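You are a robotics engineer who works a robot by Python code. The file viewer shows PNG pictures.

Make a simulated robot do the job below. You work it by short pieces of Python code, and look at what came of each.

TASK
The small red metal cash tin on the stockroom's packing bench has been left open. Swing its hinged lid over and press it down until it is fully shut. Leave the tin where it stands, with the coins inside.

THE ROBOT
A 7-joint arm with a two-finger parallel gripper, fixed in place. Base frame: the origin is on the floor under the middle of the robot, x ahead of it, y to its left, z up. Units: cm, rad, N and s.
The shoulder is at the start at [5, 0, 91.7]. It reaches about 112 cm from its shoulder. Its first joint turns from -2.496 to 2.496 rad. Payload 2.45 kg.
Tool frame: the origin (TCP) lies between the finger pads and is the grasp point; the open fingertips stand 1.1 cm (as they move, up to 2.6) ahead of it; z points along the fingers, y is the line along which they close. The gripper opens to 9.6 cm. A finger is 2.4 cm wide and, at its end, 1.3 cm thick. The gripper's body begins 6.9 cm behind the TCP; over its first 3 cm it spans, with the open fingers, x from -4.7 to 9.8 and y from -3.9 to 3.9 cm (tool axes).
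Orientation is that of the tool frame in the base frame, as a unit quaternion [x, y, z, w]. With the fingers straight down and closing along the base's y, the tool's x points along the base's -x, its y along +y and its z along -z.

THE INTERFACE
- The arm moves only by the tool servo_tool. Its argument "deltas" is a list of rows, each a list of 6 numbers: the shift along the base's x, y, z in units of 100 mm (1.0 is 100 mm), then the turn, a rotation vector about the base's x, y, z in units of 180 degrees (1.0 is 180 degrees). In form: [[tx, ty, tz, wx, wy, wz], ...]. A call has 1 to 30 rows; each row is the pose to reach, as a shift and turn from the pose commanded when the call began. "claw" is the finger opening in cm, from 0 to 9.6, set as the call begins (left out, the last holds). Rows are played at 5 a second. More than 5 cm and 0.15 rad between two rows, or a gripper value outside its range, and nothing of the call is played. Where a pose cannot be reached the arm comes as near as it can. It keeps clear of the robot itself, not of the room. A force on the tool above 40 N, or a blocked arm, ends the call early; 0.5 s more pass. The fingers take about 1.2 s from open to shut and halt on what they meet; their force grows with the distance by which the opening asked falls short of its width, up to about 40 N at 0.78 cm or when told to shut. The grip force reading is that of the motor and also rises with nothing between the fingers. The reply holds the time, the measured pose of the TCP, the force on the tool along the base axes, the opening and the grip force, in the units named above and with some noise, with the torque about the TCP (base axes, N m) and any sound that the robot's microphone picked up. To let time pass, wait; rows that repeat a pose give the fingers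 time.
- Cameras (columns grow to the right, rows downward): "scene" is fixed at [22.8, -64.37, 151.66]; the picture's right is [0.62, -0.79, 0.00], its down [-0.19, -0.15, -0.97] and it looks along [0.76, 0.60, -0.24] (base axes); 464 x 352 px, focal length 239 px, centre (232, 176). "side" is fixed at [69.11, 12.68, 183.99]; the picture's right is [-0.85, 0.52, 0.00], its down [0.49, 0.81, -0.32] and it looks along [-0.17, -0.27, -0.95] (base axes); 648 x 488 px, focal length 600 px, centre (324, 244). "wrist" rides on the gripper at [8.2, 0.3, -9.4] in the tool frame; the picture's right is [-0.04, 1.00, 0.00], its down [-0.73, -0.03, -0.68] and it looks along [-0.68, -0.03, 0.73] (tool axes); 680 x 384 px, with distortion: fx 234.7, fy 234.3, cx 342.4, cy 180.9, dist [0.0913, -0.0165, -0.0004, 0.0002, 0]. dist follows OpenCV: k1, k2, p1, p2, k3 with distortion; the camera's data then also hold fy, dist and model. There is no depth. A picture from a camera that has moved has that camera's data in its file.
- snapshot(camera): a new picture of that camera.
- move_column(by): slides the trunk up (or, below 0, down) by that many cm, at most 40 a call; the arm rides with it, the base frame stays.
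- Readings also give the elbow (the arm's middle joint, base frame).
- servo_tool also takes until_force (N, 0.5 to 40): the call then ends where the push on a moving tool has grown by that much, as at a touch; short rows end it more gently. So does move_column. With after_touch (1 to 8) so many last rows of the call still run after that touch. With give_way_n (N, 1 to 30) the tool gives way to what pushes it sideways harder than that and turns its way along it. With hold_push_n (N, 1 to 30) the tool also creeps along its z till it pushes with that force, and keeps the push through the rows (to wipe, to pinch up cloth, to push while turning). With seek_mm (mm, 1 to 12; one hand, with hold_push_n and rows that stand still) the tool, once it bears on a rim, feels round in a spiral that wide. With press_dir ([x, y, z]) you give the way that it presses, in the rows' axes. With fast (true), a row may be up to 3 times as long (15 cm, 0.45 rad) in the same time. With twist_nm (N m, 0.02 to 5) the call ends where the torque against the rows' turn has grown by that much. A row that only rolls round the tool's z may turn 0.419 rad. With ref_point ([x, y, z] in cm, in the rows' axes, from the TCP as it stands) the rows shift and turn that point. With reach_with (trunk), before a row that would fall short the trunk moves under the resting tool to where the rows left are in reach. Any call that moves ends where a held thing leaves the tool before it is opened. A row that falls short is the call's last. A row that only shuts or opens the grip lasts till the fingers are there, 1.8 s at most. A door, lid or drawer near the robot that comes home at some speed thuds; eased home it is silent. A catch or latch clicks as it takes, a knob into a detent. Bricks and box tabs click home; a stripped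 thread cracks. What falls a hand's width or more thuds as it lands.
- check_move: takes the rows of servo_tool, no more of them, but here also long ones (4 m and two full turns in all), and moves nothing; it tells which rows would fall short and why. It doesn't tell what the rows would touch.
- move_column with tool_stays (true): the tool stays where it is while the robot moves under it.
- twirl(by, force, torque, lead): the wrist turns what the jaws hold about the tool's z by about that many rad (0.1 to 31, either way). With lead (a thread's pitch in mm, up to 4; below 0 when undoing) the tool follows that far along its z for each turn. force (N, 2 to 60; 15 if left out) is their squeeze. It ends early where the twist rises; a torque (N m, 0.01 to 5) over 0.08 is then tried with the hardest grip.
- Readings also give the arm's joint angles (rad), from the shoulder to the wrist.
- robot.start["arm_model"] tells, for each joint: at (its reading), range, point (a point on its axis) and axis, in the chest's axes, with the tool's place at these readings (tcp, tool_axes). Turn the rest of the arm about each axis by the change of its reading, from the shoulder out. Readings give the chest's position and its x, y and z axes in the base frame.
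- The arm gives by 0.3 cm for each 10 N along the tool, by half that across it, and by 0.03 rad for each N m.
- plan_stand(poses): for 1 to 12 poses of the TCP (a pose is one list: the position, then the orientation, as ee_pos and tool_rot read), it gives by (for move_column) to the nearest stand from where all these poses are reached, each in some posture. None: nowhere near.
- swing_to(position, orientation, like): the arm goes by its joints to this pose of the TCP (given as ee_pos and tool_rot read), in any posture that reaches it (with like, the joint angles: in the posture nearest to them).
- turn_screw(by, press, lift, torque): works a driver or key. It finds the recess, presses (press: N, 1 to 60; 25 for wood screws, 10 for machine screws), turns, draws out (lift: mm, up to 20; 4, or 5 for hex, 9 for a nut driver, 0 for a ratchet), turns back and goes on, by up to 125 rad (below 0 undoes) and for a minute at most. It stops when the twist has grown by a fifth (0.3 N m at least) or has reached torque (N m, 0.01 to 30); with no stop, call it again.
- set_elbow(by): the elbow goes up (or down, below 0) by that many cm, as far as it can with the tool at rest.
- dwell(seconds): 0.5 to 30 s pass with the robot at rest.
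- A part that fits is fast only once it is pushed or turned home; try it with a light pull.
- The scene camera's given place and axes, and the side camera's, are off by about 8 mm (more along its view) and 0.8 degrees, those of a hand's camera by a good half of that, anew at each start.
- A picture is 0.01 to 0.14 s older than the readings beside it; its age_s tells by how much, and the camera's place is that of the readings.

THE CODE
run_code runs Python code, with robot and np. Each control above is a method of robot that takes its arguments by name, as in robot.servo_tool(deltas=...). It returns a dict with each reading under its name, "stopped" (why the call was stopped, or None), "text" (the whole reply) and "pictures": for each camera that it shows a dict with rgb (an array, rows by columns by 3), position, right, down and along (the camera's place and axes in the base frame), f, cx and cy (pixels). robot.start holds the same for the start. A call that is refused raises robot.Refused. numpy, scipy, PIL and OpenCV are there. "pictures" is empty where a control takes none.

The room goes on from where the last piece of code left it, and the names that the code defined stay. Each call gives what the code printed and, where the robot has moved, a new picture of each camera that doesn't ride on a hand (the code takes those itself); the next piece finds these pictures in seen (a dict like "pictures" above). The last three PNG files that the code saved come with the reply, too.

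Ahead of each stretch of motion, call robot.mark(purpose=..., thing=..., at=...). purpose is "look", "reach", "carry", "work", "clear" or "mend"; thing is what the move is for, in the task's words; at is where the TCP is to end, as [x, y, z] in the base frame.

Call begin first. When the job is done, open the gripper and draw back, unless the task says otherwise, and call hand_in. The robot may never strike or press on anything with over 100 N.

Request:
begin()

```text
The code runs in /workdir/runs/start0.
time: 0.0
ee_pos: [37.55, -25.09, 119.44]
tool_rot: [0.001, 1.0, 0.001, 0.0]
force: [1.2, 0.1, 0.3]
torque: [0.04, 0.02, -0.02]
opening: 9.56
grip_force: 0.1
joint angles: [0.396, 0.033, 0.171, 0.335, -0.342, 0.562, -0.473]
elbow: [17.25, -14.42, 148.07]
trunk travel left (down, up): [-57.7, 6.3]
chest position: [0.0, 0.06, 100.17]
chest axes: [[1.0, 0.0002, 0.0], [-0.0002, 1.0, 0.0], [0.0, 0.0, 1.0]]
at 0 s; pictures: scene, side
```

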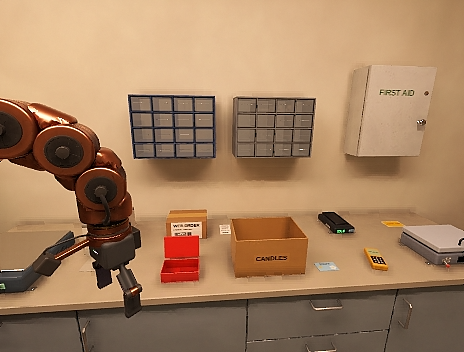

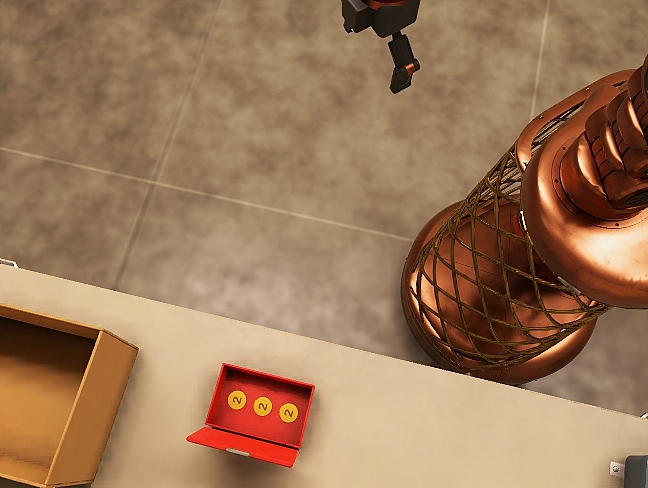

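```python
from PIL import Image
import cv2
S=robot.start
print({k:v for k,v in S.items() if k not in('pictures','text')})
for k,p in S['pictures'].items():
    print(k,{a:b for a,b in p.items() if a!='rgb'})
def crop(p,box,s,name):
    im=Image.fromarray(p['rgb']).crop(box)
    im=im.resize((im.width*s,im.height*s),Image.BICUBIC); im.save(name)
crop(S['pictures']['side'],(170,345,330,485),7,'a.png')
crop(S['pictures']['scene'],(145,200,235,295),10,'b.png')
w=robot.snapshot(camera='wrist')
print(w.keys())
pw=w['pictures']['wrist']; print({a:b for a,b in pw.items() if a!='rgb'})
Image.fromarray(pw['rgb']).resize((1360,768)).save('c.png')
```

```text
{'stopped': None, 'time': 0.0, 'ee_pos': [37.55, -25.09, 119.44], 'tool_rot': [0.001, 1.0, 0.001, 0.0], 'force': [1.2, 0.1, 0.3], 'torque': [0.04, 0.02, -0.02], 'opening': 9.56, 'grip_force': 0.1, 'joint angles': [0.396, 0.033, 0.171, 0.335, -0.342, 0.562, -0.473], 'elbow': [17.25, -14.42, 148.07], 'trunk travel left (down, up)': [-57.7, 6.3], 'chest position': [0.0, 0.06, 100.17], 'chest axes': [[1.0, 0.0002, 0.0], [-0.0002, 1.0, 0.0], [0.0, 0.0, 1.0]], 'arm_model': {'at': [0.39532, 0.03368, 0.17104, 0.33528, -0.34243, 0.56217, -0.47264], 'range': [[-2.46091, 2.46091], [-0.41888, 0.64577], [-0.62832, 0.62832], [-0.29671, 0.64577], [-2.86234, 2.86234], [-0.68068, 0.68068], [-3.00197, 3.00197]], 'point': [[5.0, 0.0, -8.49], [5.65, -0.27, 13.93], [6.48, -1.9, 27.69], [17.02, -14.57, 47.75], [23.19, -17.71, 48.55], [37.56, -25.06, 40.36], [37.56, -25.05, 34.36]], 'axis': [[0.0, 0.0, -1.0], [1.1554, 2.7686, 0.0], [1.8364, -0.7664, -0.2013], [1.5759, 3.4257, 1.3346], [0.8847, -0.4518, 0.1151], [1.3645, 2.6717, 0.0003], [-0.0001, 0.0002, -1.0]], 'slides': [False, False, False, False, False, False, False], 'tcp': [37.56, -25.05, 19.2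], 'tool_axes': [[-1.0, -0.0005, 0.0001], [-0.0005, 1.0, 0.0002], [-0.0001, 0.0002, -1.0]]}}
scene {'position': array([ 22.8 , -64.37, 151.66]), 'right': array([ 0.6189, -0.7855,  0.    ]), 'down': array([-0.189 , -0.1489, -0.9706]), 'along': array([ 0.7624,  0.6007, -0.2406]), 'f': 239.1, 'cx': 232.0, 'cy': 176.0, 'age_s': 0.076}
wrist {'position': array([ 29.24, -24.66, 128.88]), 'right': array([0.0404, 0.9992, 0.0013]), 'down': array([ 0.7335, -0.0305,  0.6789]), 'along': array([ 0.6784, -0.0264, -0.7342]), 'f': 234.7, 'cx': 342.4, 'cy': 180.9, 'fy': 234.3, 'dist': array([ 0.0913, -0.0165, -0.0004,  0.0002,  0.    ]), 'model': 'radial', 'age_s': 0.102}
side {'position': array([ 69.11,  12.68, 183.99]), 'right': array([-0.855 ,  0.5187,  0.    ]), 'down': array([ 0.4913,  0.8098, -0.3206]), 'along': array([-0.1663, -0.2741, -0.9472]), 'f': 599.7, 'cx': 324.0, 'cy': 244.0, 'age_s': 0.085}
dict_keys(['stopped', 'text', 'taken', 'pictures'])
{'position': array([ 29.24, -24.66, 128.88]), 'right': array([0.0404, 0.9992, 0.0013]), 'down': array([ 0.7335, -0.0305,  0.6789]), 'along': array([ 0.6784, -0.0264, -0.7342]), 'f': 234.7, 'cx': 342.4, 'cy': 180.9, 'fy': 234.3, 'dist': array([ 0.0913, -0.0165, -0.0004,  0.0002,  0.    ]), 'model': 'radial', 'age_s': 0.102}
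at 0 s; pictures: a.png, b.png, c.png
```

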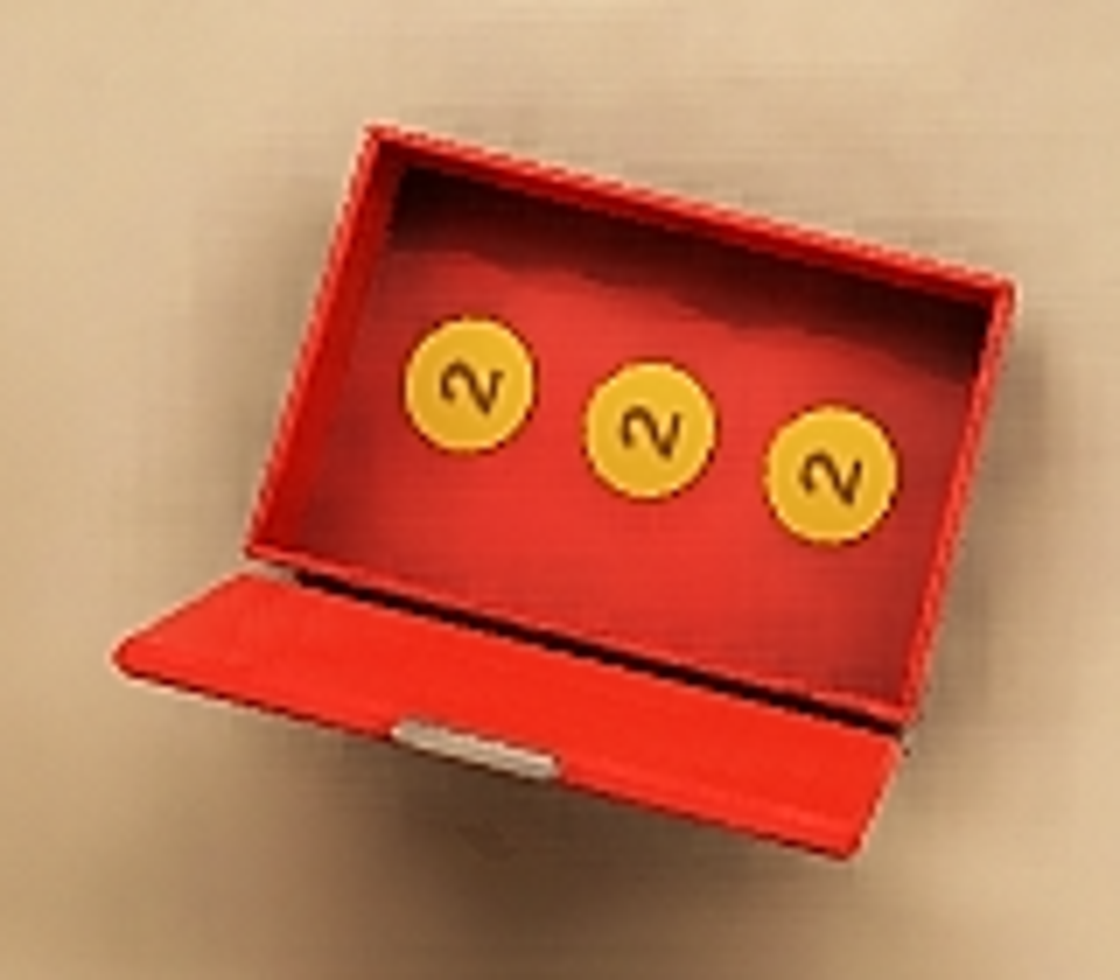

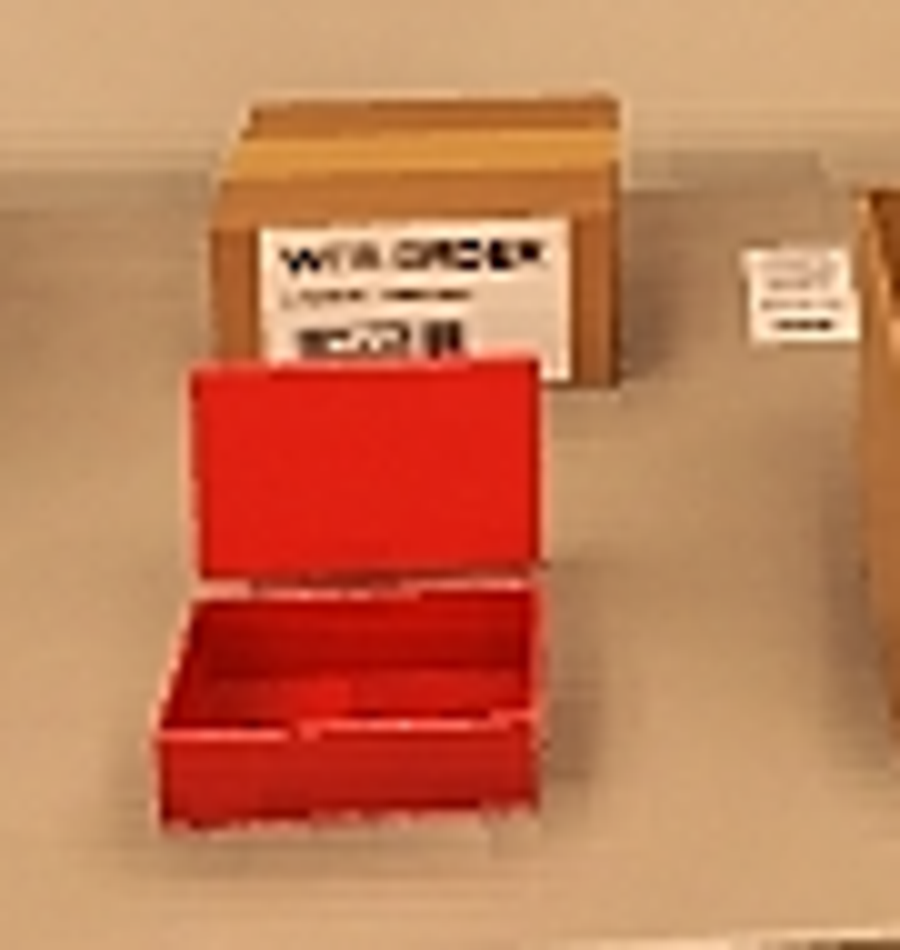

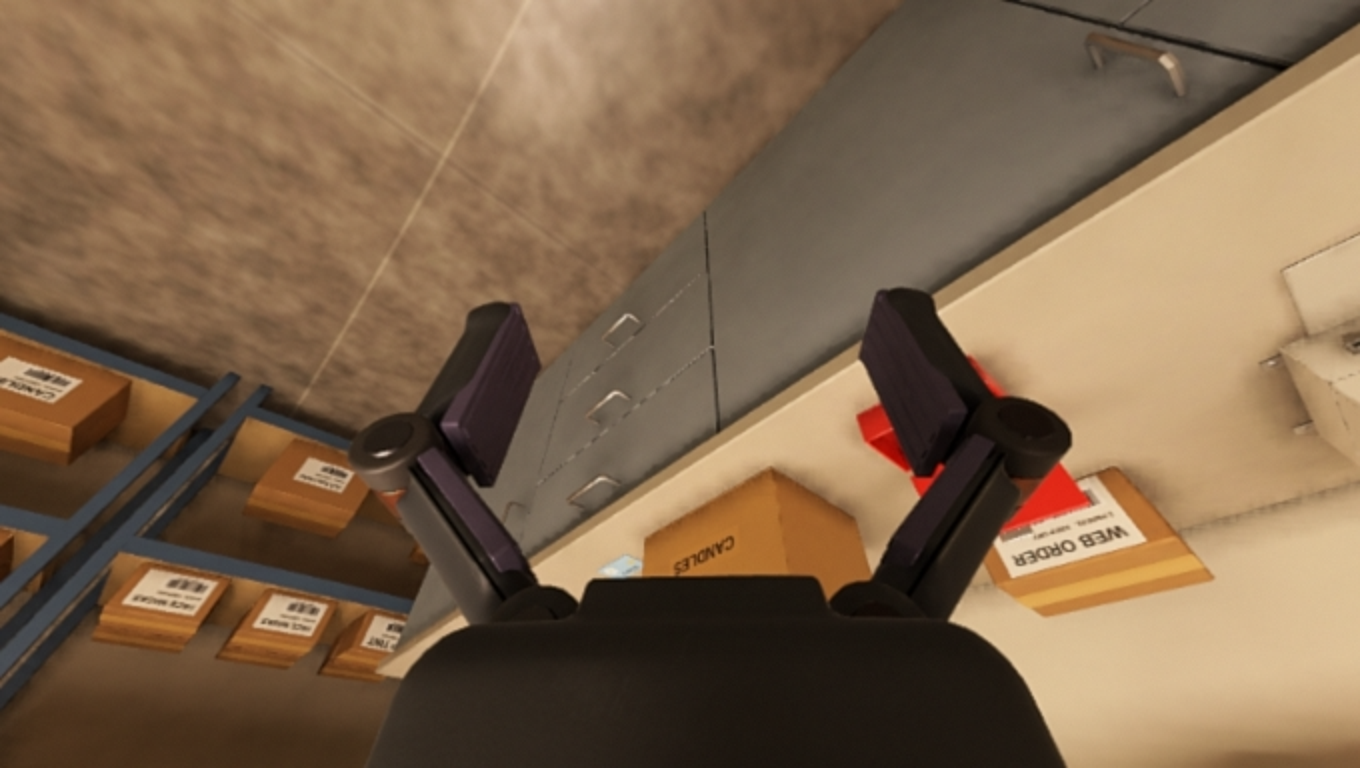

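```python
def ray(p,u,v):
    if 'dist' in p:
        K=np.array([[p['f'],0,p['cx']],[0,p['fy'],p['cy']],[0,0,1]])
        x,y=cv2.undistortPointsIter(np.array([[[u,v]]],float),K,np.array(p['dist']),None,None,(3,100,1e-9))[0,0]
    else:
        x,y=(u-p['cx'])/p['f'],(v-p['cy'])/p['f']
    d=p['along']+x*p['right']+y*p['down']
    return np.array(p['position'],float),d/np.linalg.norm(d)
def proj(p,X):
    X=np.atleast_2d(X)-p['position']
    x=X@p['right']/(X@p['along']); y=X@p['down']/(X@p['along'])
    if 'dist' in p:
        k1,k2,p1,p2,k3=p['dist']; r2=x*x+y*y; g=1+k1*r2+k2*r2*r2+k3*r2**3
        x,y=x*g+2*p1*x*y+p2*(r2+2*x*x), y*g+p1*(r2+2*y*y)+2*p2*x*y
    return np.c_[p['cx']+p['f']*x,p['cy']+p.get('fy',p['f'])*y]
def tri(rs):
    A=sum(np.eye(3)-np.outer(d,d) for o,d in rs); b=sum((np.eye(3)-np.outer(d,d))@o for o,d in rs)
    X=np.linalg.solve(A,b); return X,[round(np.linalg.norm(np.cross(X-o,d)),2) for o,d in rs]
def onz(r,z):
    o,d=r; return o+d*(z-o[2])/d[2]
sc,sd,w0=S['pictures']['scene'],S['pictures']['side'],pw
pts={'FR':((372,127),(540,715)),'FL':((1016,283),(160,733)),'BL':((915,722),(195,598)),'BR':((247,550),(541,583)),'LR':((113,658),(538,355)),'LL':((855,858),(192,365))}
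P={}
for k,(a,b) in pts.items():
    X,e=tri([ray(sd,170+a[0]/7,345+a[1]/7),ray(sc,145+b[0]/10,200+b[1]/10)]); P[k]=X; print(k,X.round(2),e)
for a,b in [('FR','FL'),('BR','BL'),('LR','LL'),('FR','BR'),('FL','BL'),('BR','LR'),('BL','LL')]:
    print(a,b,(P[b]-P[a]).round(2),np.linalg.norm(P[b]-P[a]).round(2))
for k,b in [('FL',(163,830)),('FR',(538,810))]:
    o,d=ray(sc,145+b[0]/10,200+b[1]/10); t=((P[k]-o)[:2]@d[:2])/(d[:2]@d[:2]); print(o+t*d)
print(proj(w0,np.array(list(P.values())))*2)
crop(sc,(0,60,464,352),3,'a.png')
crop(w0,(410,160,620,320),6,'b.png')
```

```text
FR [76.35 -5.44 94.96] [np.float64(0.76), np.float64(0.76)]
FL [66.49  4.41 95.47] [np.float64(0.78), np.float64(0.78)]
BL [72.65 10.69 95.36] [np.float64(0.8), np.float64(0.8)]
BR [82.51  0.79 94.94] [np.float64(0.72), np.float64(0.72)]
LR [ 84.19   2.33 104.01] [np.float64(0.76), np.float64(0.76)]
LL [ 74.42  12.27 104.47] [np.float64(0.79), np.float64(0.79)]
FR FL [-9.85  9.85  0.51] 13.94
BR BL [-9.86  9.9   0.42] 13.98
LR LL [-9.77  9.94  0.46] 13.95
FR BR [ 6.16  6.22 -0.02] 8.76
FL BL [ 6.15  6.28 -0.1 ] 8.79
BR LR [1.68 1.54 9.08] 9.36
BL LL [1.77 1.58 9.11] 9.41
[66.99800782  4.08030583 91.37168037]
[76.74021962 -5.80196935 91.05102582]
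[[ 863.02521003  454.13386944]
 [ 986.61532518  398.792351  ]
 [1025.90470017  435.3199201 ]
 [ 903.89907462  482.9100176 ]
 [ 943.89381098  562.21092879]
 [1089.45841864  522.82789865]]
at 0 s; pictures: a.png, b.png
```

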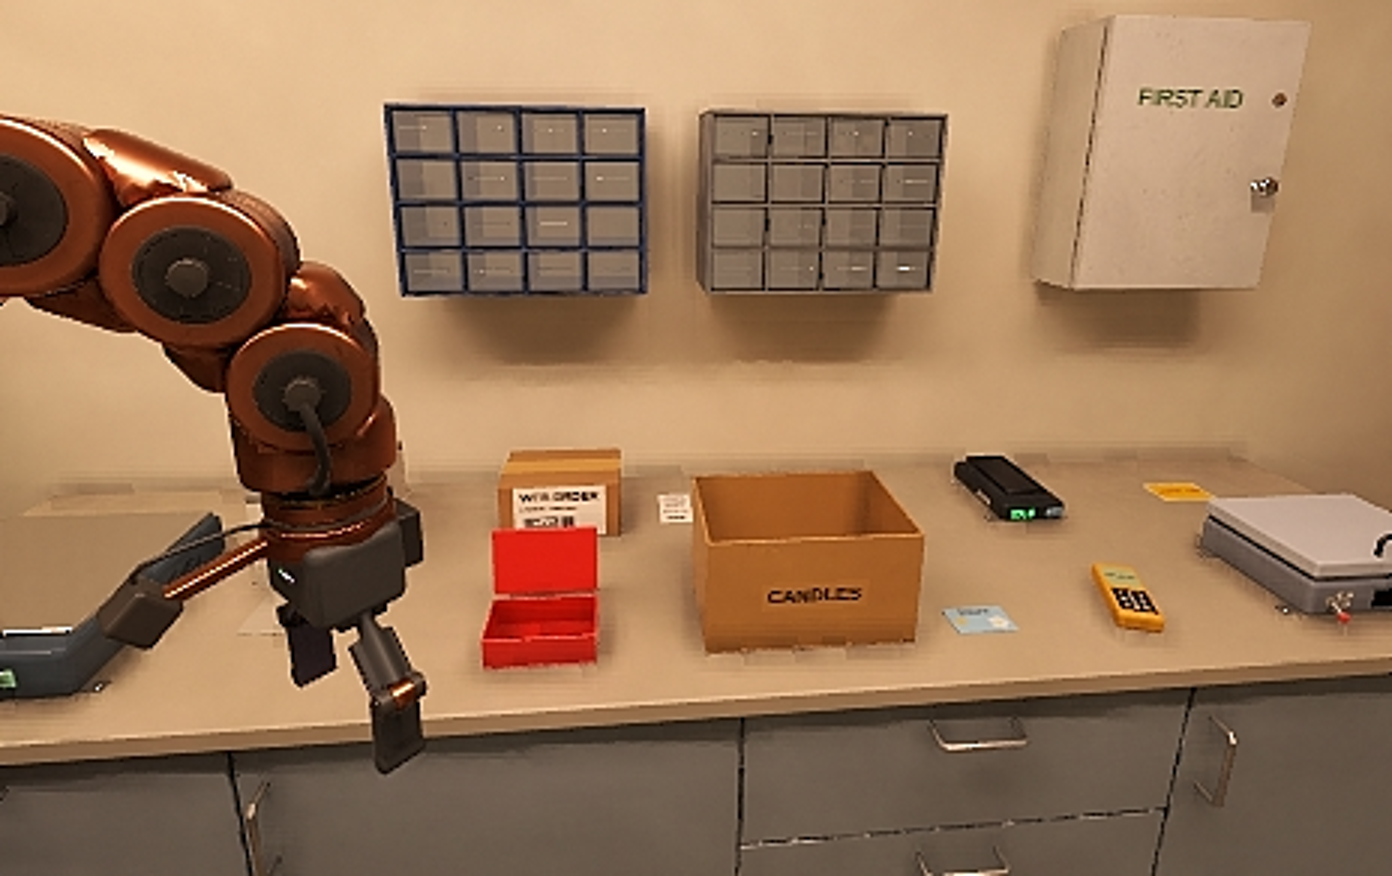

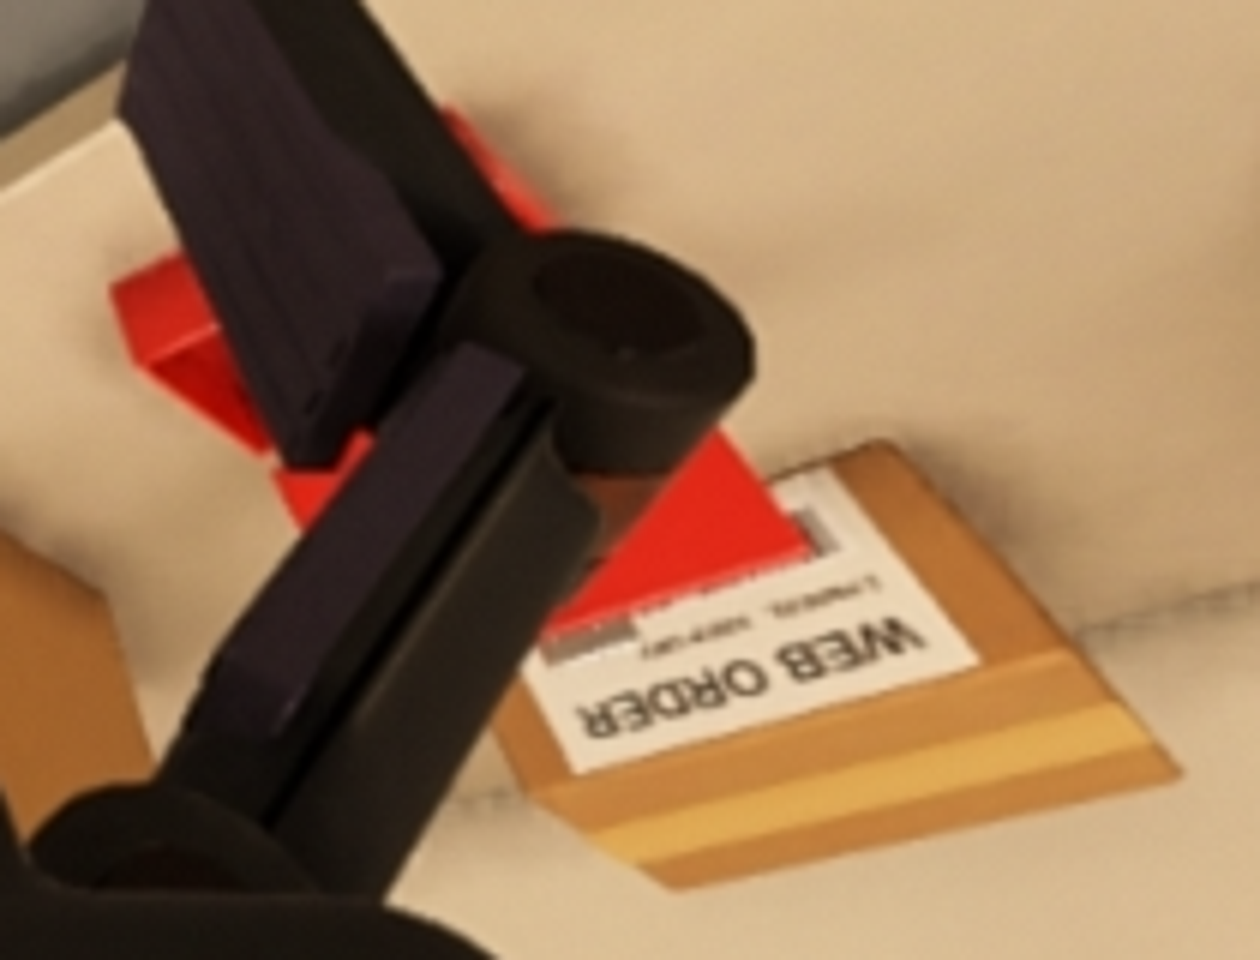

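```python
from scipy.spatial.transform import Rotation as Rot
u=np.array([1,1,0])/2**.5; v=np.array([-1,1,0])/2**.5; ez=np.array([0,0,1.])
H=(P['BL']+P['BR'])/2
def loc(X): X=np.array(X); return np.array([(X-H)@u,(X-H)@v,X[2]]).round(2)
for n,(a,b) in {'parcel front right':(145+62,200+38.5),'wall':(215,217),'candles FL':(707/3,60+652/3),'bench edge':(180,60+712/3)}.items():
    print(n,loc(onz(ray(sc,a,b),91)))
print('candles top FL',loc(tri([ray(sd,103,330),ray(sc,708/3,60+541/3)])[0]))
R0=Rot.from_quat(S['tool_rot']); R1=Rot.from_euler('z',45,degrees=True)*Rot.from_quat([0,1,0,0])
p0=np.array(S['ee_pos'])
def W(a,b,z): X=H+a*u+b*v; X[2]=z; return X
way=[W(-8,0,114),W(5,0,110),W(5.5,0,104.5),W(0,0,105),W(-5,0,103),W(-7,0,97.5)]
rv=(R1*R0.inv()).as_rotvec()/np.pi
print(robot.check_move(deltas=[list((w-p0)/10)+list(rv) for w in way])['text'])
print(robot.plan_stand(poses=[list(w)+list(R1.as_quat()) for w in way]))
```

```text
parcel front right [ 23.82 -11.22  91.  ]
wall [ 50.48 -16.63  91.  ]
candles FL [ -8.22 -21.78  91.  ]
bench edge [-16.47  -1.24  91.  ]
candles top FL [ -8.2  -21.19 106.59]
would fall short: row 1, 2, 3, 4, 5 (row 1: joint 6 at its end (1 is at the shoulder); short by 4.1 cm and 0.07 rad; another posture of the arm reaches the last pose; with reach_with the robot looks for a place from which the rows are in reach)
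{'stopped': None, 'text': 'by: None', 'by': None, 'pictures': {}}
at 0 s; pictures: scene, side
```

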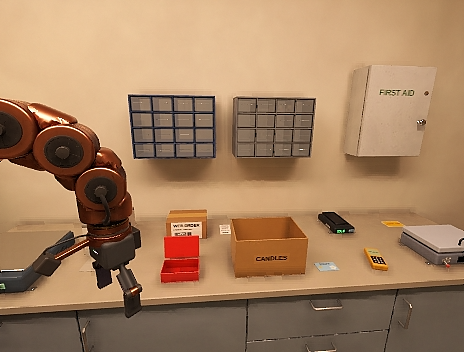

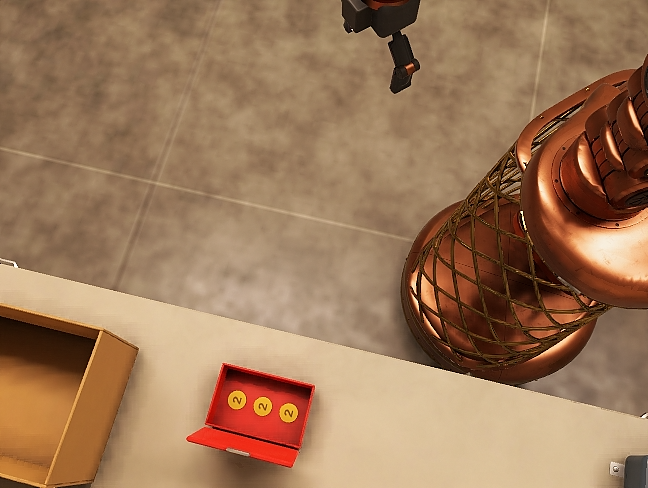

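```python
from scipy.optimize import least_squares, minimize
M=S['arm_model']; q0=np.array(M['at']); rg=np.array(M['range']); chest=np.array(S['chest position'])
def fk(q,dz=0,allp=False):
    R=np.eye(3); t=np.zeros(3); ps=[]
    for i in range(7):
        a=np.array(M['axis'][i]); p=np.array(M['point'][i])
        ps.append(R@p+t+chest+[0,0,dz])
        Ri=Rot.from_rotvec(a*(q[i]-q0[i])).as_matrix()
        t=R@(p-Ri@p)+t; R=R@Ri
    X=R@np.array(M['tcp'])+t+chest+[0,0,dz]; RR=R@np.array(M['tool_axes']).T
    return (X,RR,ps) if allp else (X,RR)
def mintilt(X,dz=0):
    best=None
    for s in range(6):
        qi=q0 if s==0 else rg[:,0]+np.random.rand(7)*(rg[:,1]-rg[:,0])
        r=minimize(lambda q:fk(q,dz)[1][2,2],qi,bounds=rg,constraints={'type':'eq','fun':lambda q:(fk(q,dz)[0]-X)/50},method='SLSQP')
        if r.success and (best is None or r.fun<best.fun-1e-4): best=r
    return np.degrees(np.arccos(min(1,-best.fun))).round(1),fk(best.x,dz)[1][:,2].round(2),best.x.round(2)
for dz in (0,6):
    for w in way: print(dz,w.round(1),*mintilt(w,dz))
```

```text
0 [7.19e+01 1.00e-01 1.14e+02] 18.1 [ 0.31  0.   -0.95] [-0.08  0.31  0.03 -0.02 -0.05  0.67 -0.47]
0 [ 81.1   9.3 110. ] 41.9 [ 0.66  0.08 -0.74] [-0.2   0.35  0.04 -0.02 -0.03  0.48 -0.47]
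0 [ 81.5   9.6 104.5] 40.6 [ 0.65  0.08 -0.76] [-0.2   0.38  0.04 -0.02 -0.03  0.46 -0.47]
0 [ 77.6   5.7 105. ] 27.9 [ 0.47  0.04 -0.88] [-0.15  0.36  0.04 -0.02 -0.03  0.55 -0.47]
0 [ 74.    2.2 103. ] 16.8 [ 0.29  0.01 -0.96] [-0.11  0.36  0.04 -0.02 -0.04  0.62 -0.47]
0 [72.6  0.8 97.5] 11.3 [ 0.2   0.   -0.98] [-0.09  0.39  0.04 -0.02 -0.03  0.62 -0.47]
6 [7.19e+01 1.00e-01 1.14e+02] 13.6 [ 0.24  0.   -0.97] [-0.08  0.34  0.03 -0.02 -0.04  0.66 -0.47]
6 [ 81.1   9.3 110. ] 39.1 [ 0.63  0.08 -0.78] [-0.2   0.38  0.04 -0.02 -0.03  0.47 -0.47]
6 [ 81.5   9.6 104.5] 39.4 [ 0.63  0.08 -0.77] [-0.2   0.41  0.04 -0.02 -0.02  0.44 -0.47]
6 [ 77.6   5.7 105. ] 26.1 [ 0.44  0.04 -0.9 ] [-0.15  0.39  0.04 -0.02 -0.03  0.53 -0.47]
6 [ 74.    2.2 103. ] 15.2 [ 0.26  0.01 -0.97] [-0.11  0.4   0.04 -0.02 -0.03  0.59 -0.47]
6 [72.6  0.8 97.5] 11.0 [ 0.19  0.   -0.98] [-0.09  0.42  0.04 -0.02 -0.02  0.59 -0.47]
at 0 s; pictures: none, as the robot has not moved
```

```python
def Rt(tilt,yaw=45,az=7):
    ax=np.array([np.sin(np.radians(az)),-np.cos(np.radians(az)),0])
    return Rot.from_rotvec(ax*np.radians(tilt))*Rot.from_euler('z',yaw,degrees=True)*Rot.from_quat([0,1,0,0])
print(Rt(30).as_matrix().round(2))
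def row(X,R,p=None,Rc=None):
    p=p0 if p is None else p; Rc=R0 if Rc is None else Rc
    return [float(x) for x in list((X-p)/10)+list((R*Rc.inv()).as_rotvec()/np.pi)]
for w in [W(5,0,110),W(5.5,0,104),W(5.5,4,104),W(3,4,104),W(-7,0,97.5)]:
    for t in (0,10,20,30,40):
        print(w.round(1),t,robot.check_move(deltas=[row(w,Rt(t))])['text'][:230])
```

```text
[[-0.6  -0.63  0.5 ]
 [-0.69  0.72  0.06]
 [-0.39 -0.31 -0.87]]
[ 81.1   9.3 110. ] 0 would fall short: row 1 (row 1: joint 6 at its end (1 is at the shoulder); short by 13.9 cm and 0.209 rad; no clear posture reaches the last pose from here; it does with the tool turned by [-0.367, -0.367, 0.0] rad about the base 
[ 81.1   9.3 110. ] 10 would fall short: row 1 (row 1: joint 6 at its end (1 is at the shoulder); short by 6.0 cm and 0.087 rad; no clear posture reaches the last pose from here; it does with the tool turned by [-0.175, -0.192, -0.035] rad about the bas
[ 81.1   9.3 110. ] 20 every row is in reach
[ 81.1   9.3 110. ] 30 every row is in reach
[ 81.1   9.3 110. ] 40 every row is in reach
[ 81.5   9.6 104. ] 0 would fall short: row 1 (row 1: joint 6 at its end (1 is at the shoulder); short by 10.2 cm and 0.14 rad; no clear posture reaches the last pose from here; it does with the tool turned by [0.0, -0.262, 0.0] rad about the base axes
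[ 81.5   9.6 104. ] 10 would fall short: row 1 (row 1: joint 6 at its end (1 is at the shoulder); short by 2.9 cm and 0.035 rad; no clear posture reaches the last pose from here; it does with the tool turned by [-0.175, -0.192, -0.035] rad about the bas
[ 81.5   9.6 104. ] 20 every row is in reach
[ 81.5   9.6 104. ] 30 every row is in reach
[ 81.5   9.6 104. ] 40 every row is in reach
[ 78.6  12.5 104. ] 0 would fall short: row 1 (row 1: joint 6 at its end (1 is at the shoulder); short by 6.8 cm and 0.105 rad; no clear posture reaches the last pose from here; it does with the tool turned by [0.192, -0.192, 0.0] rad about the base ax
[ 78.6  12.5 104. ] 10 every row is in reach
[ 78.6  12.5 104. ] 20 every row is in reach
[ 78.6  12.5 104. ] 30 every row is in reach
[ 78.6  12.5 104. ] 40 every row is in reach
[ 76.9  10.7 104. ] 0 would fall short: row 1 (row 1: joint 6 at its end (1 is at the shoulder); short by 3.8 cm and 0.052 rad; no clear posture reaches the last pose from here; it does with the tool turned by [-0.192, -0.192, 0.0] rad about the base a
[ 76.9  10.7 104. ] 10 every row is in reach
[ 76.9  10.7 104. ] 20 every row is in reach
[ 76.9  10.7 104. ] 30 every row is in reach
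[ 76.9  10.7 104. ] 40 every row is in reach
[72.6  0.8 97.5] 0 every row is in reach
[72.6  0.8 97.5] 10 every row is in reach
[72.6  0.8 97.5] 20 every row is in reach
[72.6  0.8 97.5] 30 every row is in reach
[72.6  0.8 97.5] 40 every row is in reach
at 0 s; pictures: scene, side
```

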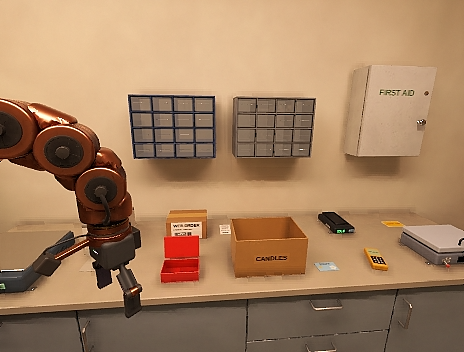

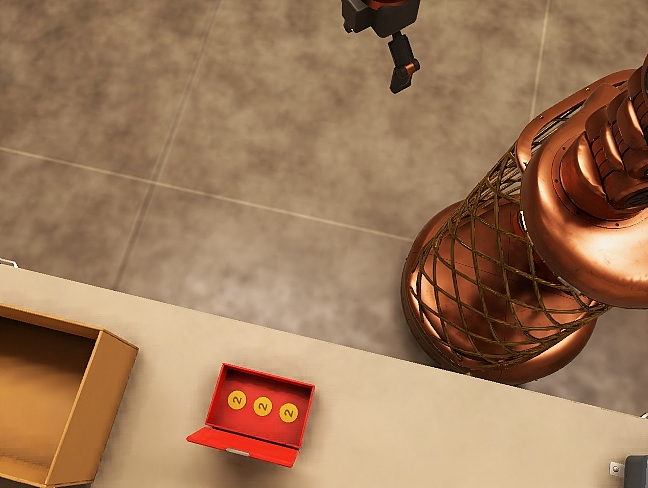

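```python
for t in (15,20,24,28):
    Rr=Rt(t,45,45)
    pl=[(W(-14,0,113),Rr),(W(1,0,110),Rr),(W(5,0,109),Rr),(W(6,0,104),Rr),(W(2,0,104.5),Rr),(W(-3,0,104),Rt(t/2,45,45)),(W(-7,0,100),Rt(5,45,45)),(W(-7,0,97),Rt(5,45,45)),(W(-12,0,110),Rt(5,45,45))]
    print(t,robot.check_move(deltas=[row(*x) for x in pl])['text'][:260])
```

```text
15 would fall short: row 3, 4 (row 3: joint 6 at its end (1 is at the shoulder); short by 4.3 cm and 0.0 rad; another posture of the arm reaches the last pose; with reach_with the robot looks for a place from which the rows are in reach)
20 would fall short: row 3 (row 3: joint 6 at its end (1 is at the shoulder); short by 1.2 cm and 0.0 rad; another posture of the arm reaches the last pose; with reach_with the robot looks for a place from which the rows are in reach)
24 every row is in reach
28 every row is in reach
at 0 s; pictures: scene, side
```

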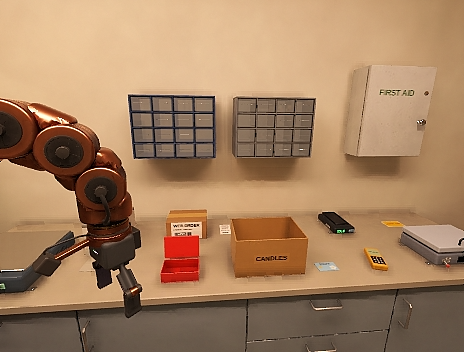

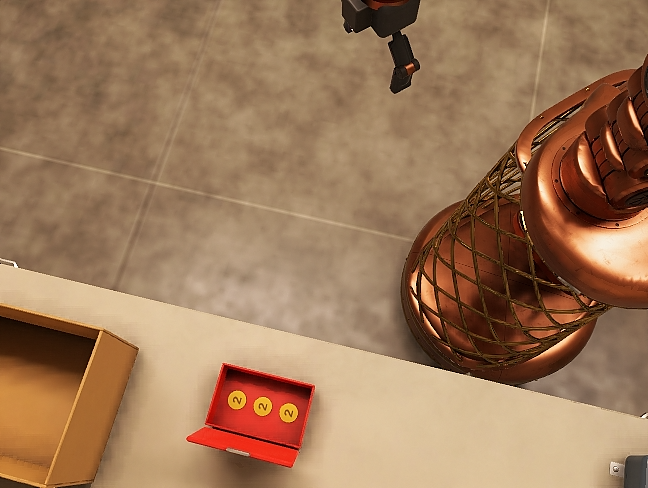

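```python
from scipy.spatial.transform import Slerp
cur=[p0.copy(),R0]
def play(poses,**kw):
    rows=[row(X,R,cur[0],cur[1]) for X,R in poses]
    r=robot.servo_tool(deltas=rows,**kw)
    if r['stopped'] is None: cur[0],cur[1]=np.array(poses[-1][0]),poses[-1][1]
    else: cur[0],cur[1]=np.array(r['ee_pos']),Rot.from_quat(r['tool_rot'])
    print(r['text']); print('local',loc(r['ee_pos']))
    return r
def line(X,R,n):
    sl=Slerp([0,1],Rot.concatenate([cur[1],R])); out=[]
    for i in range(1,n+1):
        s=i/n; s=s*s*(3-2*s); out.append((cur[0]+(X-cur[0])*s,sl(s)))
    return out
X1=W(-14,0,112); Ra=Rt(19,45,45)
ps=line(X1,Ra,16)
c=robot.check_move(deltas=[row(*x) for x in ps]); print(c['text'])
if c['text'].startswith('every'):
    robot.mark(purpose='reach',thing='lid of the red cash tin',at=[float(x) for x in W(5.5,0,104)])
    r=play(ps,claw=0)
    w1=robot.snapshot(camera='wrist')['pictures']['wrist']
    Image.fromarray(w1['rgb']).resize((1360,768),Image.BICUBIC).save('c.png')
    print(proj(w1,np.array(list(P.values())))*2)
```

```text
every row is in reach
time: 3.6
ee_pos: [67.77, -4.1, 111.93]
tool_rot: [-0.379, 0.911, 0.061, 0.15]
force: [0.3, -0.6, -0.2]
torque: [0.01, -0.02, 0.03]
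opening: 0.0
grip_force: 31.9
joint angles: [-0.133, 0.206, 0.211, 0.209, -0.08, 0.482, -0.944]
elbow: [39.01, -7.84, 139.12]
joints allow a turn about the tool's z of: [4.014, -1.92]
trunk travel left (down, up): [-57.7, 6.3]
chest position: [0.0, 0.07, 100.17]
chest axes: [[1.0, 0.0, 0.0], [0.0, 1.0, -0.0001], [0.0, 0.0001, 1.0]]
local [-1.3890e+01 -2.0000e-02  1.1193e+02]
[[549.95193748 118.48601123]
 [819.91903502 114.3282759 ]
 [791.32828492 237.11366738]
 [588.3222141  238.60517345]
 [582.50248828 369.38621957]
 [799.11422278 371.35089143]]
at 4 s; pictures: scene, side, c.png
```

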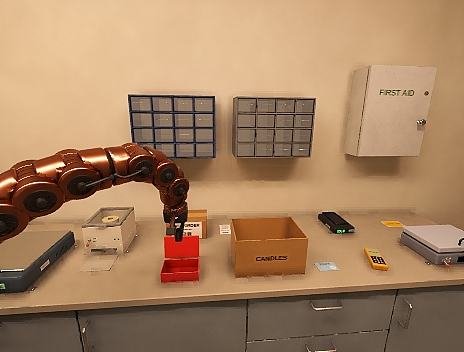

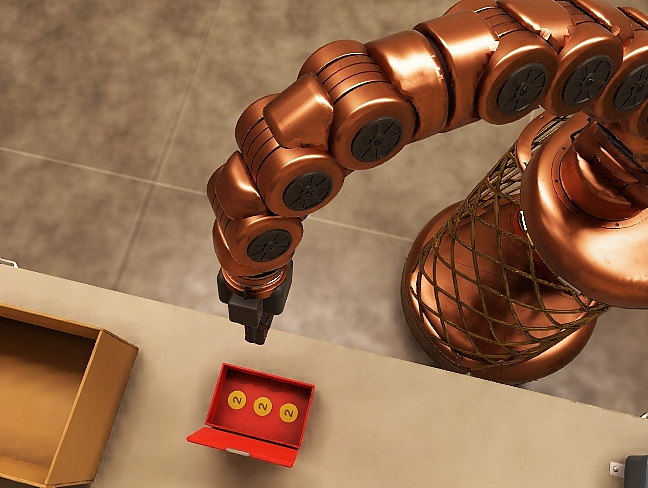

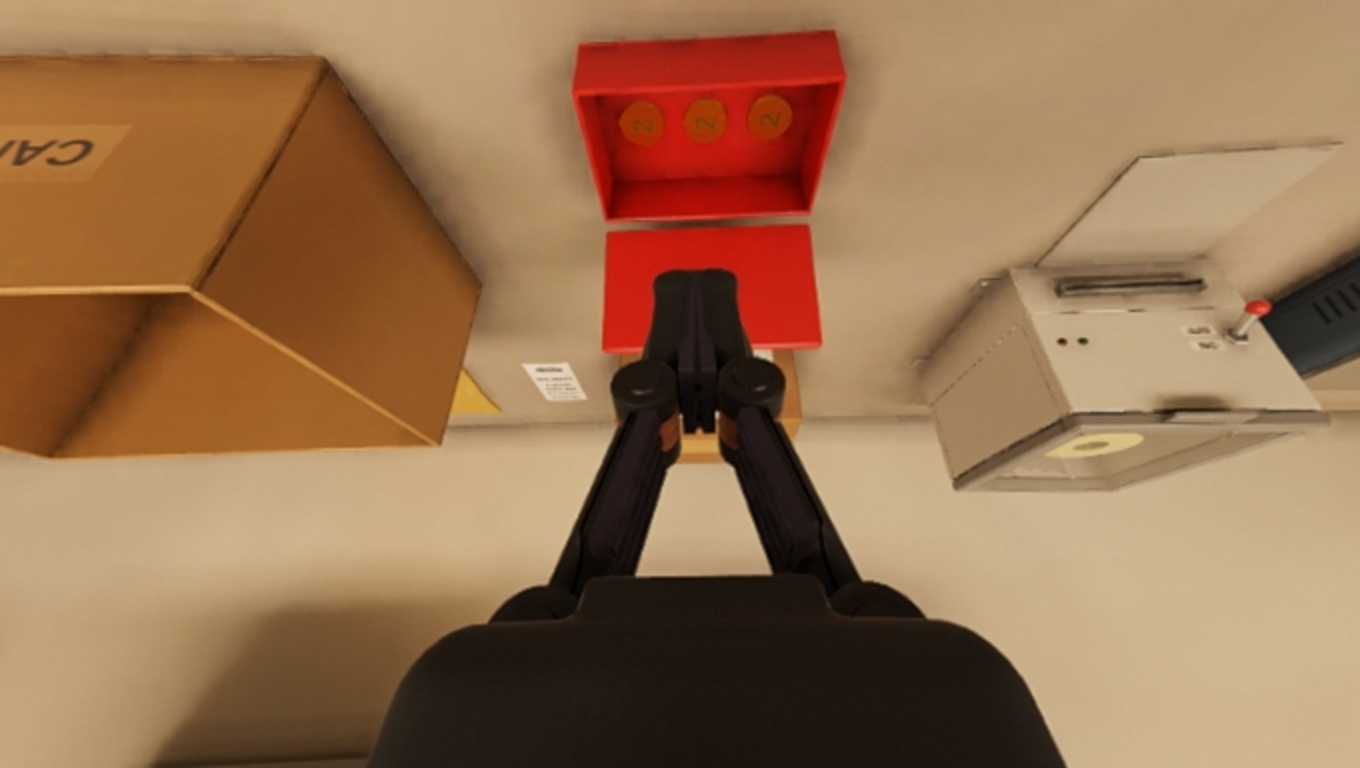

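```python
sd1,sc1=seen['side'],seen['scene']; r1=r
crop(w1,(270,5,440,195),6,'a.png')
crop(sd1,(215,275,305,365),10,'b.png')
crop(sc1,(150,195,210,255),15,'c.png')
Rm=Rot.from_quat(r1['tool_rot']).as_matrix(); T=np.array(r1['ee_pos'])
for L in (0,1.1,2,2.6):
    X=np.array([T+Rm@[x,0,L] for x in (-1.2,1.2)])
    print(L,((proj(sd1,X)-[215,275])*10).round(),((proj(sc1,X)-[150,195])*15).round(),((proj(w1,X)-[270,5])*6).round())
```

```text
0 [[442. 501.]
 [497. 335.]] [[361. 620.]
 [351. 701.]] [[ 433. 1104.]
 [ 422.  898.]]
1.1 [[442. 545.]
 [498. 380.]] [[365. 654.]
 [356. 736.]] [[ 433. 1026.]
 [ 423.  823.]]
2 [[443. 580.]
 [498. 416.]] [[369. 682.]
 [360. 763.]] [[433. 969.]
 [423. 769.]]
2.6 [[443. 603.]
 [498. 440.]] [[371. 700.]
 [362. 782.]] [[433. 934.]
 [424. 735.]]
at 4 s; pictures: a.png, b.png, c.png
```

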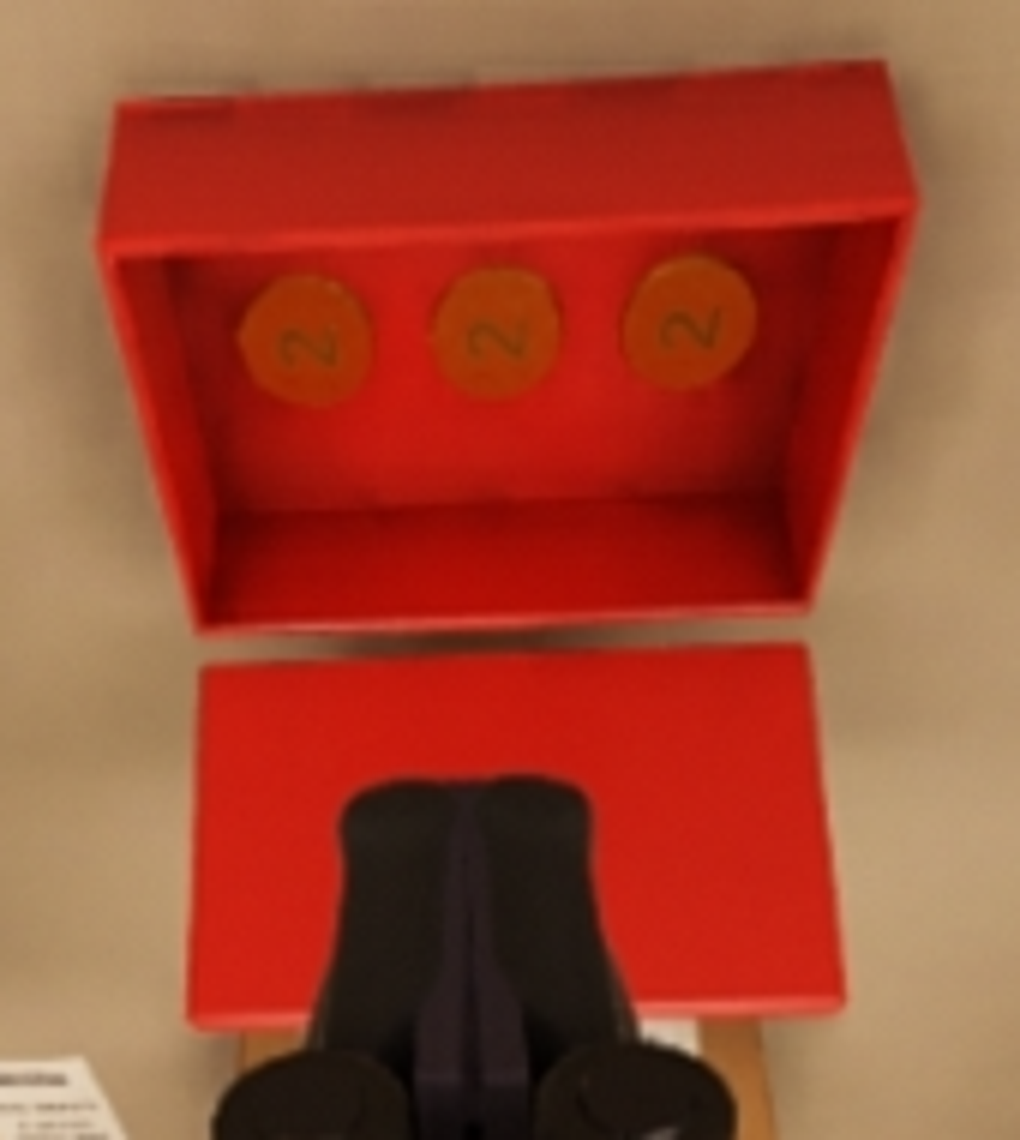

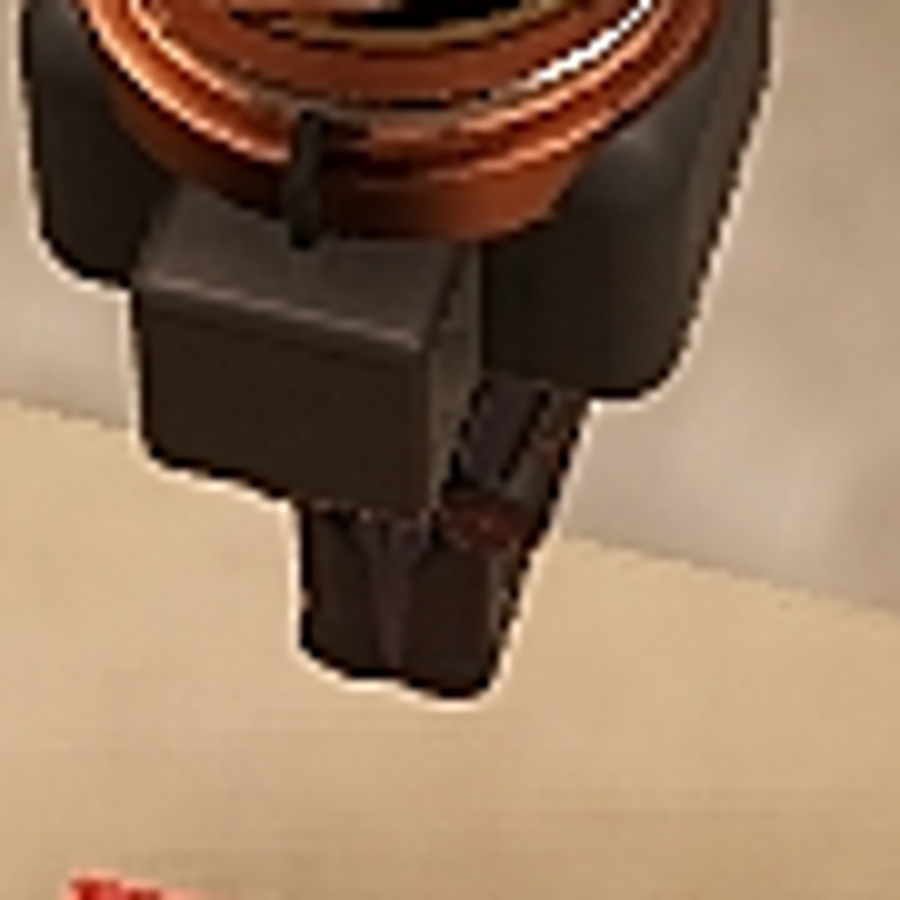

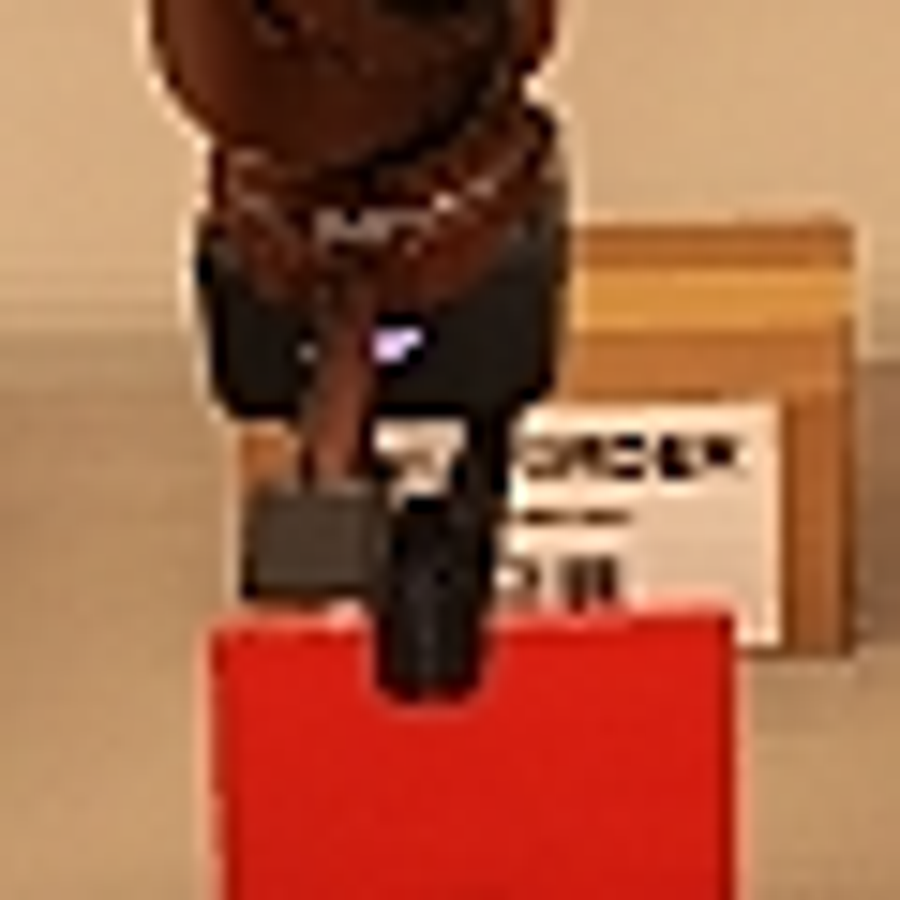

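```python
def adj(p,d):
    Rc=np.array([p['right'],p['down'],p['along']]).T
    R2=Rc@Rot.from_rotvec(d[3:]).as_matrix(); q=dict(p)
    q['position']=p['position']+Rc@d[:3]; q['right'],q['down'],q['along']=R2.T
    return q
def model(m):
    hx,hy,yaw,zb,Wd,D,h,a1,z1,a2,z2,L,ca,cb,cs=m
    U=np.array([np.cos(yaw),np.sin(yaw),0]);V=np.array([-np.sin(yaw),np.cos(yaw),0]);O=np.array([hx,hy,zb+h])
    f=lambda a,b,z:O+a*U+b*V+z*ez
    return dict(FR=f(-D,-Wd/2,0),FL=f(-D,Wd/2,0),BL=f(0,Wd/2,0),BR=f(0,-Wd/2,0),LR=f(a2,-Wd/2,z2),LL=f(a2,Wd/2,z2),
      GR=f(a1,-Wd/2,z1),GL=f(a1,Wd/2,z1),fR=f(-D,-Wd/2,-h),fL=f(-D,Wd/2,-h),tipF=T+Rm@[1.0,0,L],tipB=T+Rm@[-1.0,0,L],
      c1=f(ca,cb-cs,-h+.5),c2=f(ca,cb,-h+.5),c3=f(ca,cb+cs,-h+.5))
obs=[]
for k,a in dict(FR=(368,123),FL=(1018,283),BL=(915,724),BR=(244,552),LR=(113,652),LL=(858,848),GR=(243,572),GL=(903,742),c1=(470,385),c2=(650,430),c3=(830,476)).items(): obs.append((0,sd,k,170+a[0]/7,345+a[1]/7,.6))
for k,b in dict(FR=(542,715),FL=(158,733),BL=(195,598),BR=(541,583),LR=(538,358),LL=(192,367),fL=(163,830),fR=(538,810),GL=(200,580),GR=(541,568)).items(): obs.append((1,sc,k,145+b[0]/10,200+b[1]/10,.6))
for k,b in dict(FR=(97,240),FL=(920,202),BL=(812,610),BR=(196,636),LR=(188,1017),LL=(847,998),fL=(885,60),fR=(117,103),GL=(807,644),GR=(201,666),c1=(307,340),c2=(498,333),c3=(690,321)).items(): obs.append((2,w1,k,270+b[0]/6,5+b[1]/6,.6))
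for k,b in dict(FR=(138,364),fR=(109,288),LL=(813,552),fL=(452,103),BR=(262,456),GR=(272,472)).items(): obs.append((2,w0,k,410+b[0]/6,160+b[1]/6,1.))
obs+= [(0,sd1,'tipB',215+38.8,275+68.5,1.),(1,sc1,'tipF',150+430/15,195+703/15,.7),(2,w1,'tipF',270+466/6,5+776/6,1.5)]
m0=np.array([H[0],H[1],np.pi/4,91,14,8.8,4,.3,.5,2.3,9,2.3,-5,0,4])
def res(x):
    m=x[:15]; d=x[15:].reshape(3,6); Pm=model(m); out=[]
    for c,p,k,uu,vv,s in obs: out+=list((proj(adj(p,d[c]),Pm[k])[0]-[uu,vv])/s)
    for c,g in enumerate((1,1,.55)):
        out+=list(d[c]/(g*np.array([.6,.6,1.0,.011,.011,.011])))
    out.append((m[11]-2.2)/.5)
    return np.array(out)
fit=least_squares(res,np.r_[m0,np.zeros(18)],x_scale='jac')
sdv=np.sqrt(np.diag(np.linalg.inv(fit.jac.T@fit.jac)))
np.set_printoptions(suppress=True)
for n,a,b in zip('hx,hy,yaw,zb,Wd,D,h,a1,z1,a2,z2,L,ca,cb,cs'.split(','),fit.x,sdv): print(n,round(a,3),round(b,3))
print(fit.x[15:].reshape(3,6).round(3)); print(fit.fun.round(1),fit.cost)
```

```text
hx 75.924 0.164
hy 5.187 0.173
yaw 0.782 0.004
zb 90.317 0.438
Wd 13.859 0.117
D 8.792 0.088
h 4.098 0.084
a1 0.4 0.073
z1 0.545 0.102
a2 2.18 0.088
z2 8.893 0.115
L 2.555 0.328
ca -4.435 0.072
cb -0.013 0.04
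cs 3.981 0.053
[[ 0.559 -0.318  1.278  0.007  0.     0.007]
 [-0.353  0.364 -0.67  -0.009 -0.014 -0.008]
 [-0.273  0.009 -0.587  0.005 -0.008  0.003]]
[ 0.7  0.7 -0.6  0.5 -1.2 -0.2  0.3  0.2  0.7  0.4  0.3 -0.4 -2.1  0.
  0.2  0.4  0.3 -0.5  0.3 -0.4  0.7 -0.5 -1.1  0.1 -0.3  0.7  0.4 -0.1
  0.3 -0.6  0.1 -0.2  0.   0.8  0.1  0.4  0.1 -0.1 -0.3  0.   0.3 -1.
 -0.   0.8  0.3 -0.1 -0.2  0.   0.4 -0.7 -0.1  0.3 -0.4  0.7  0.3 -0.2
  0.2 -0.8  1.  -0.7 -0.5 -0.5 -0.   0.4 -0.4  0.2 -0.3  0.8  0.1  0.5
  0.1 -0.1 -0.3 -0.9 -0.5 -0.1  0.   0.3  0.   0.2  0.8 -0.6  0.3 -0.
 -0.3 -0.2  0.9 -0.5  1.3  0.7  0.   0.6 -0.6  0.6 -0.7 -0.8 -1.3 -0.7
 -0.8  0.  -1.1  0.8 -1.4  0.5  0.7] 18.283851825026428
at 4 s; pictures: none, as the robot has not moved
```

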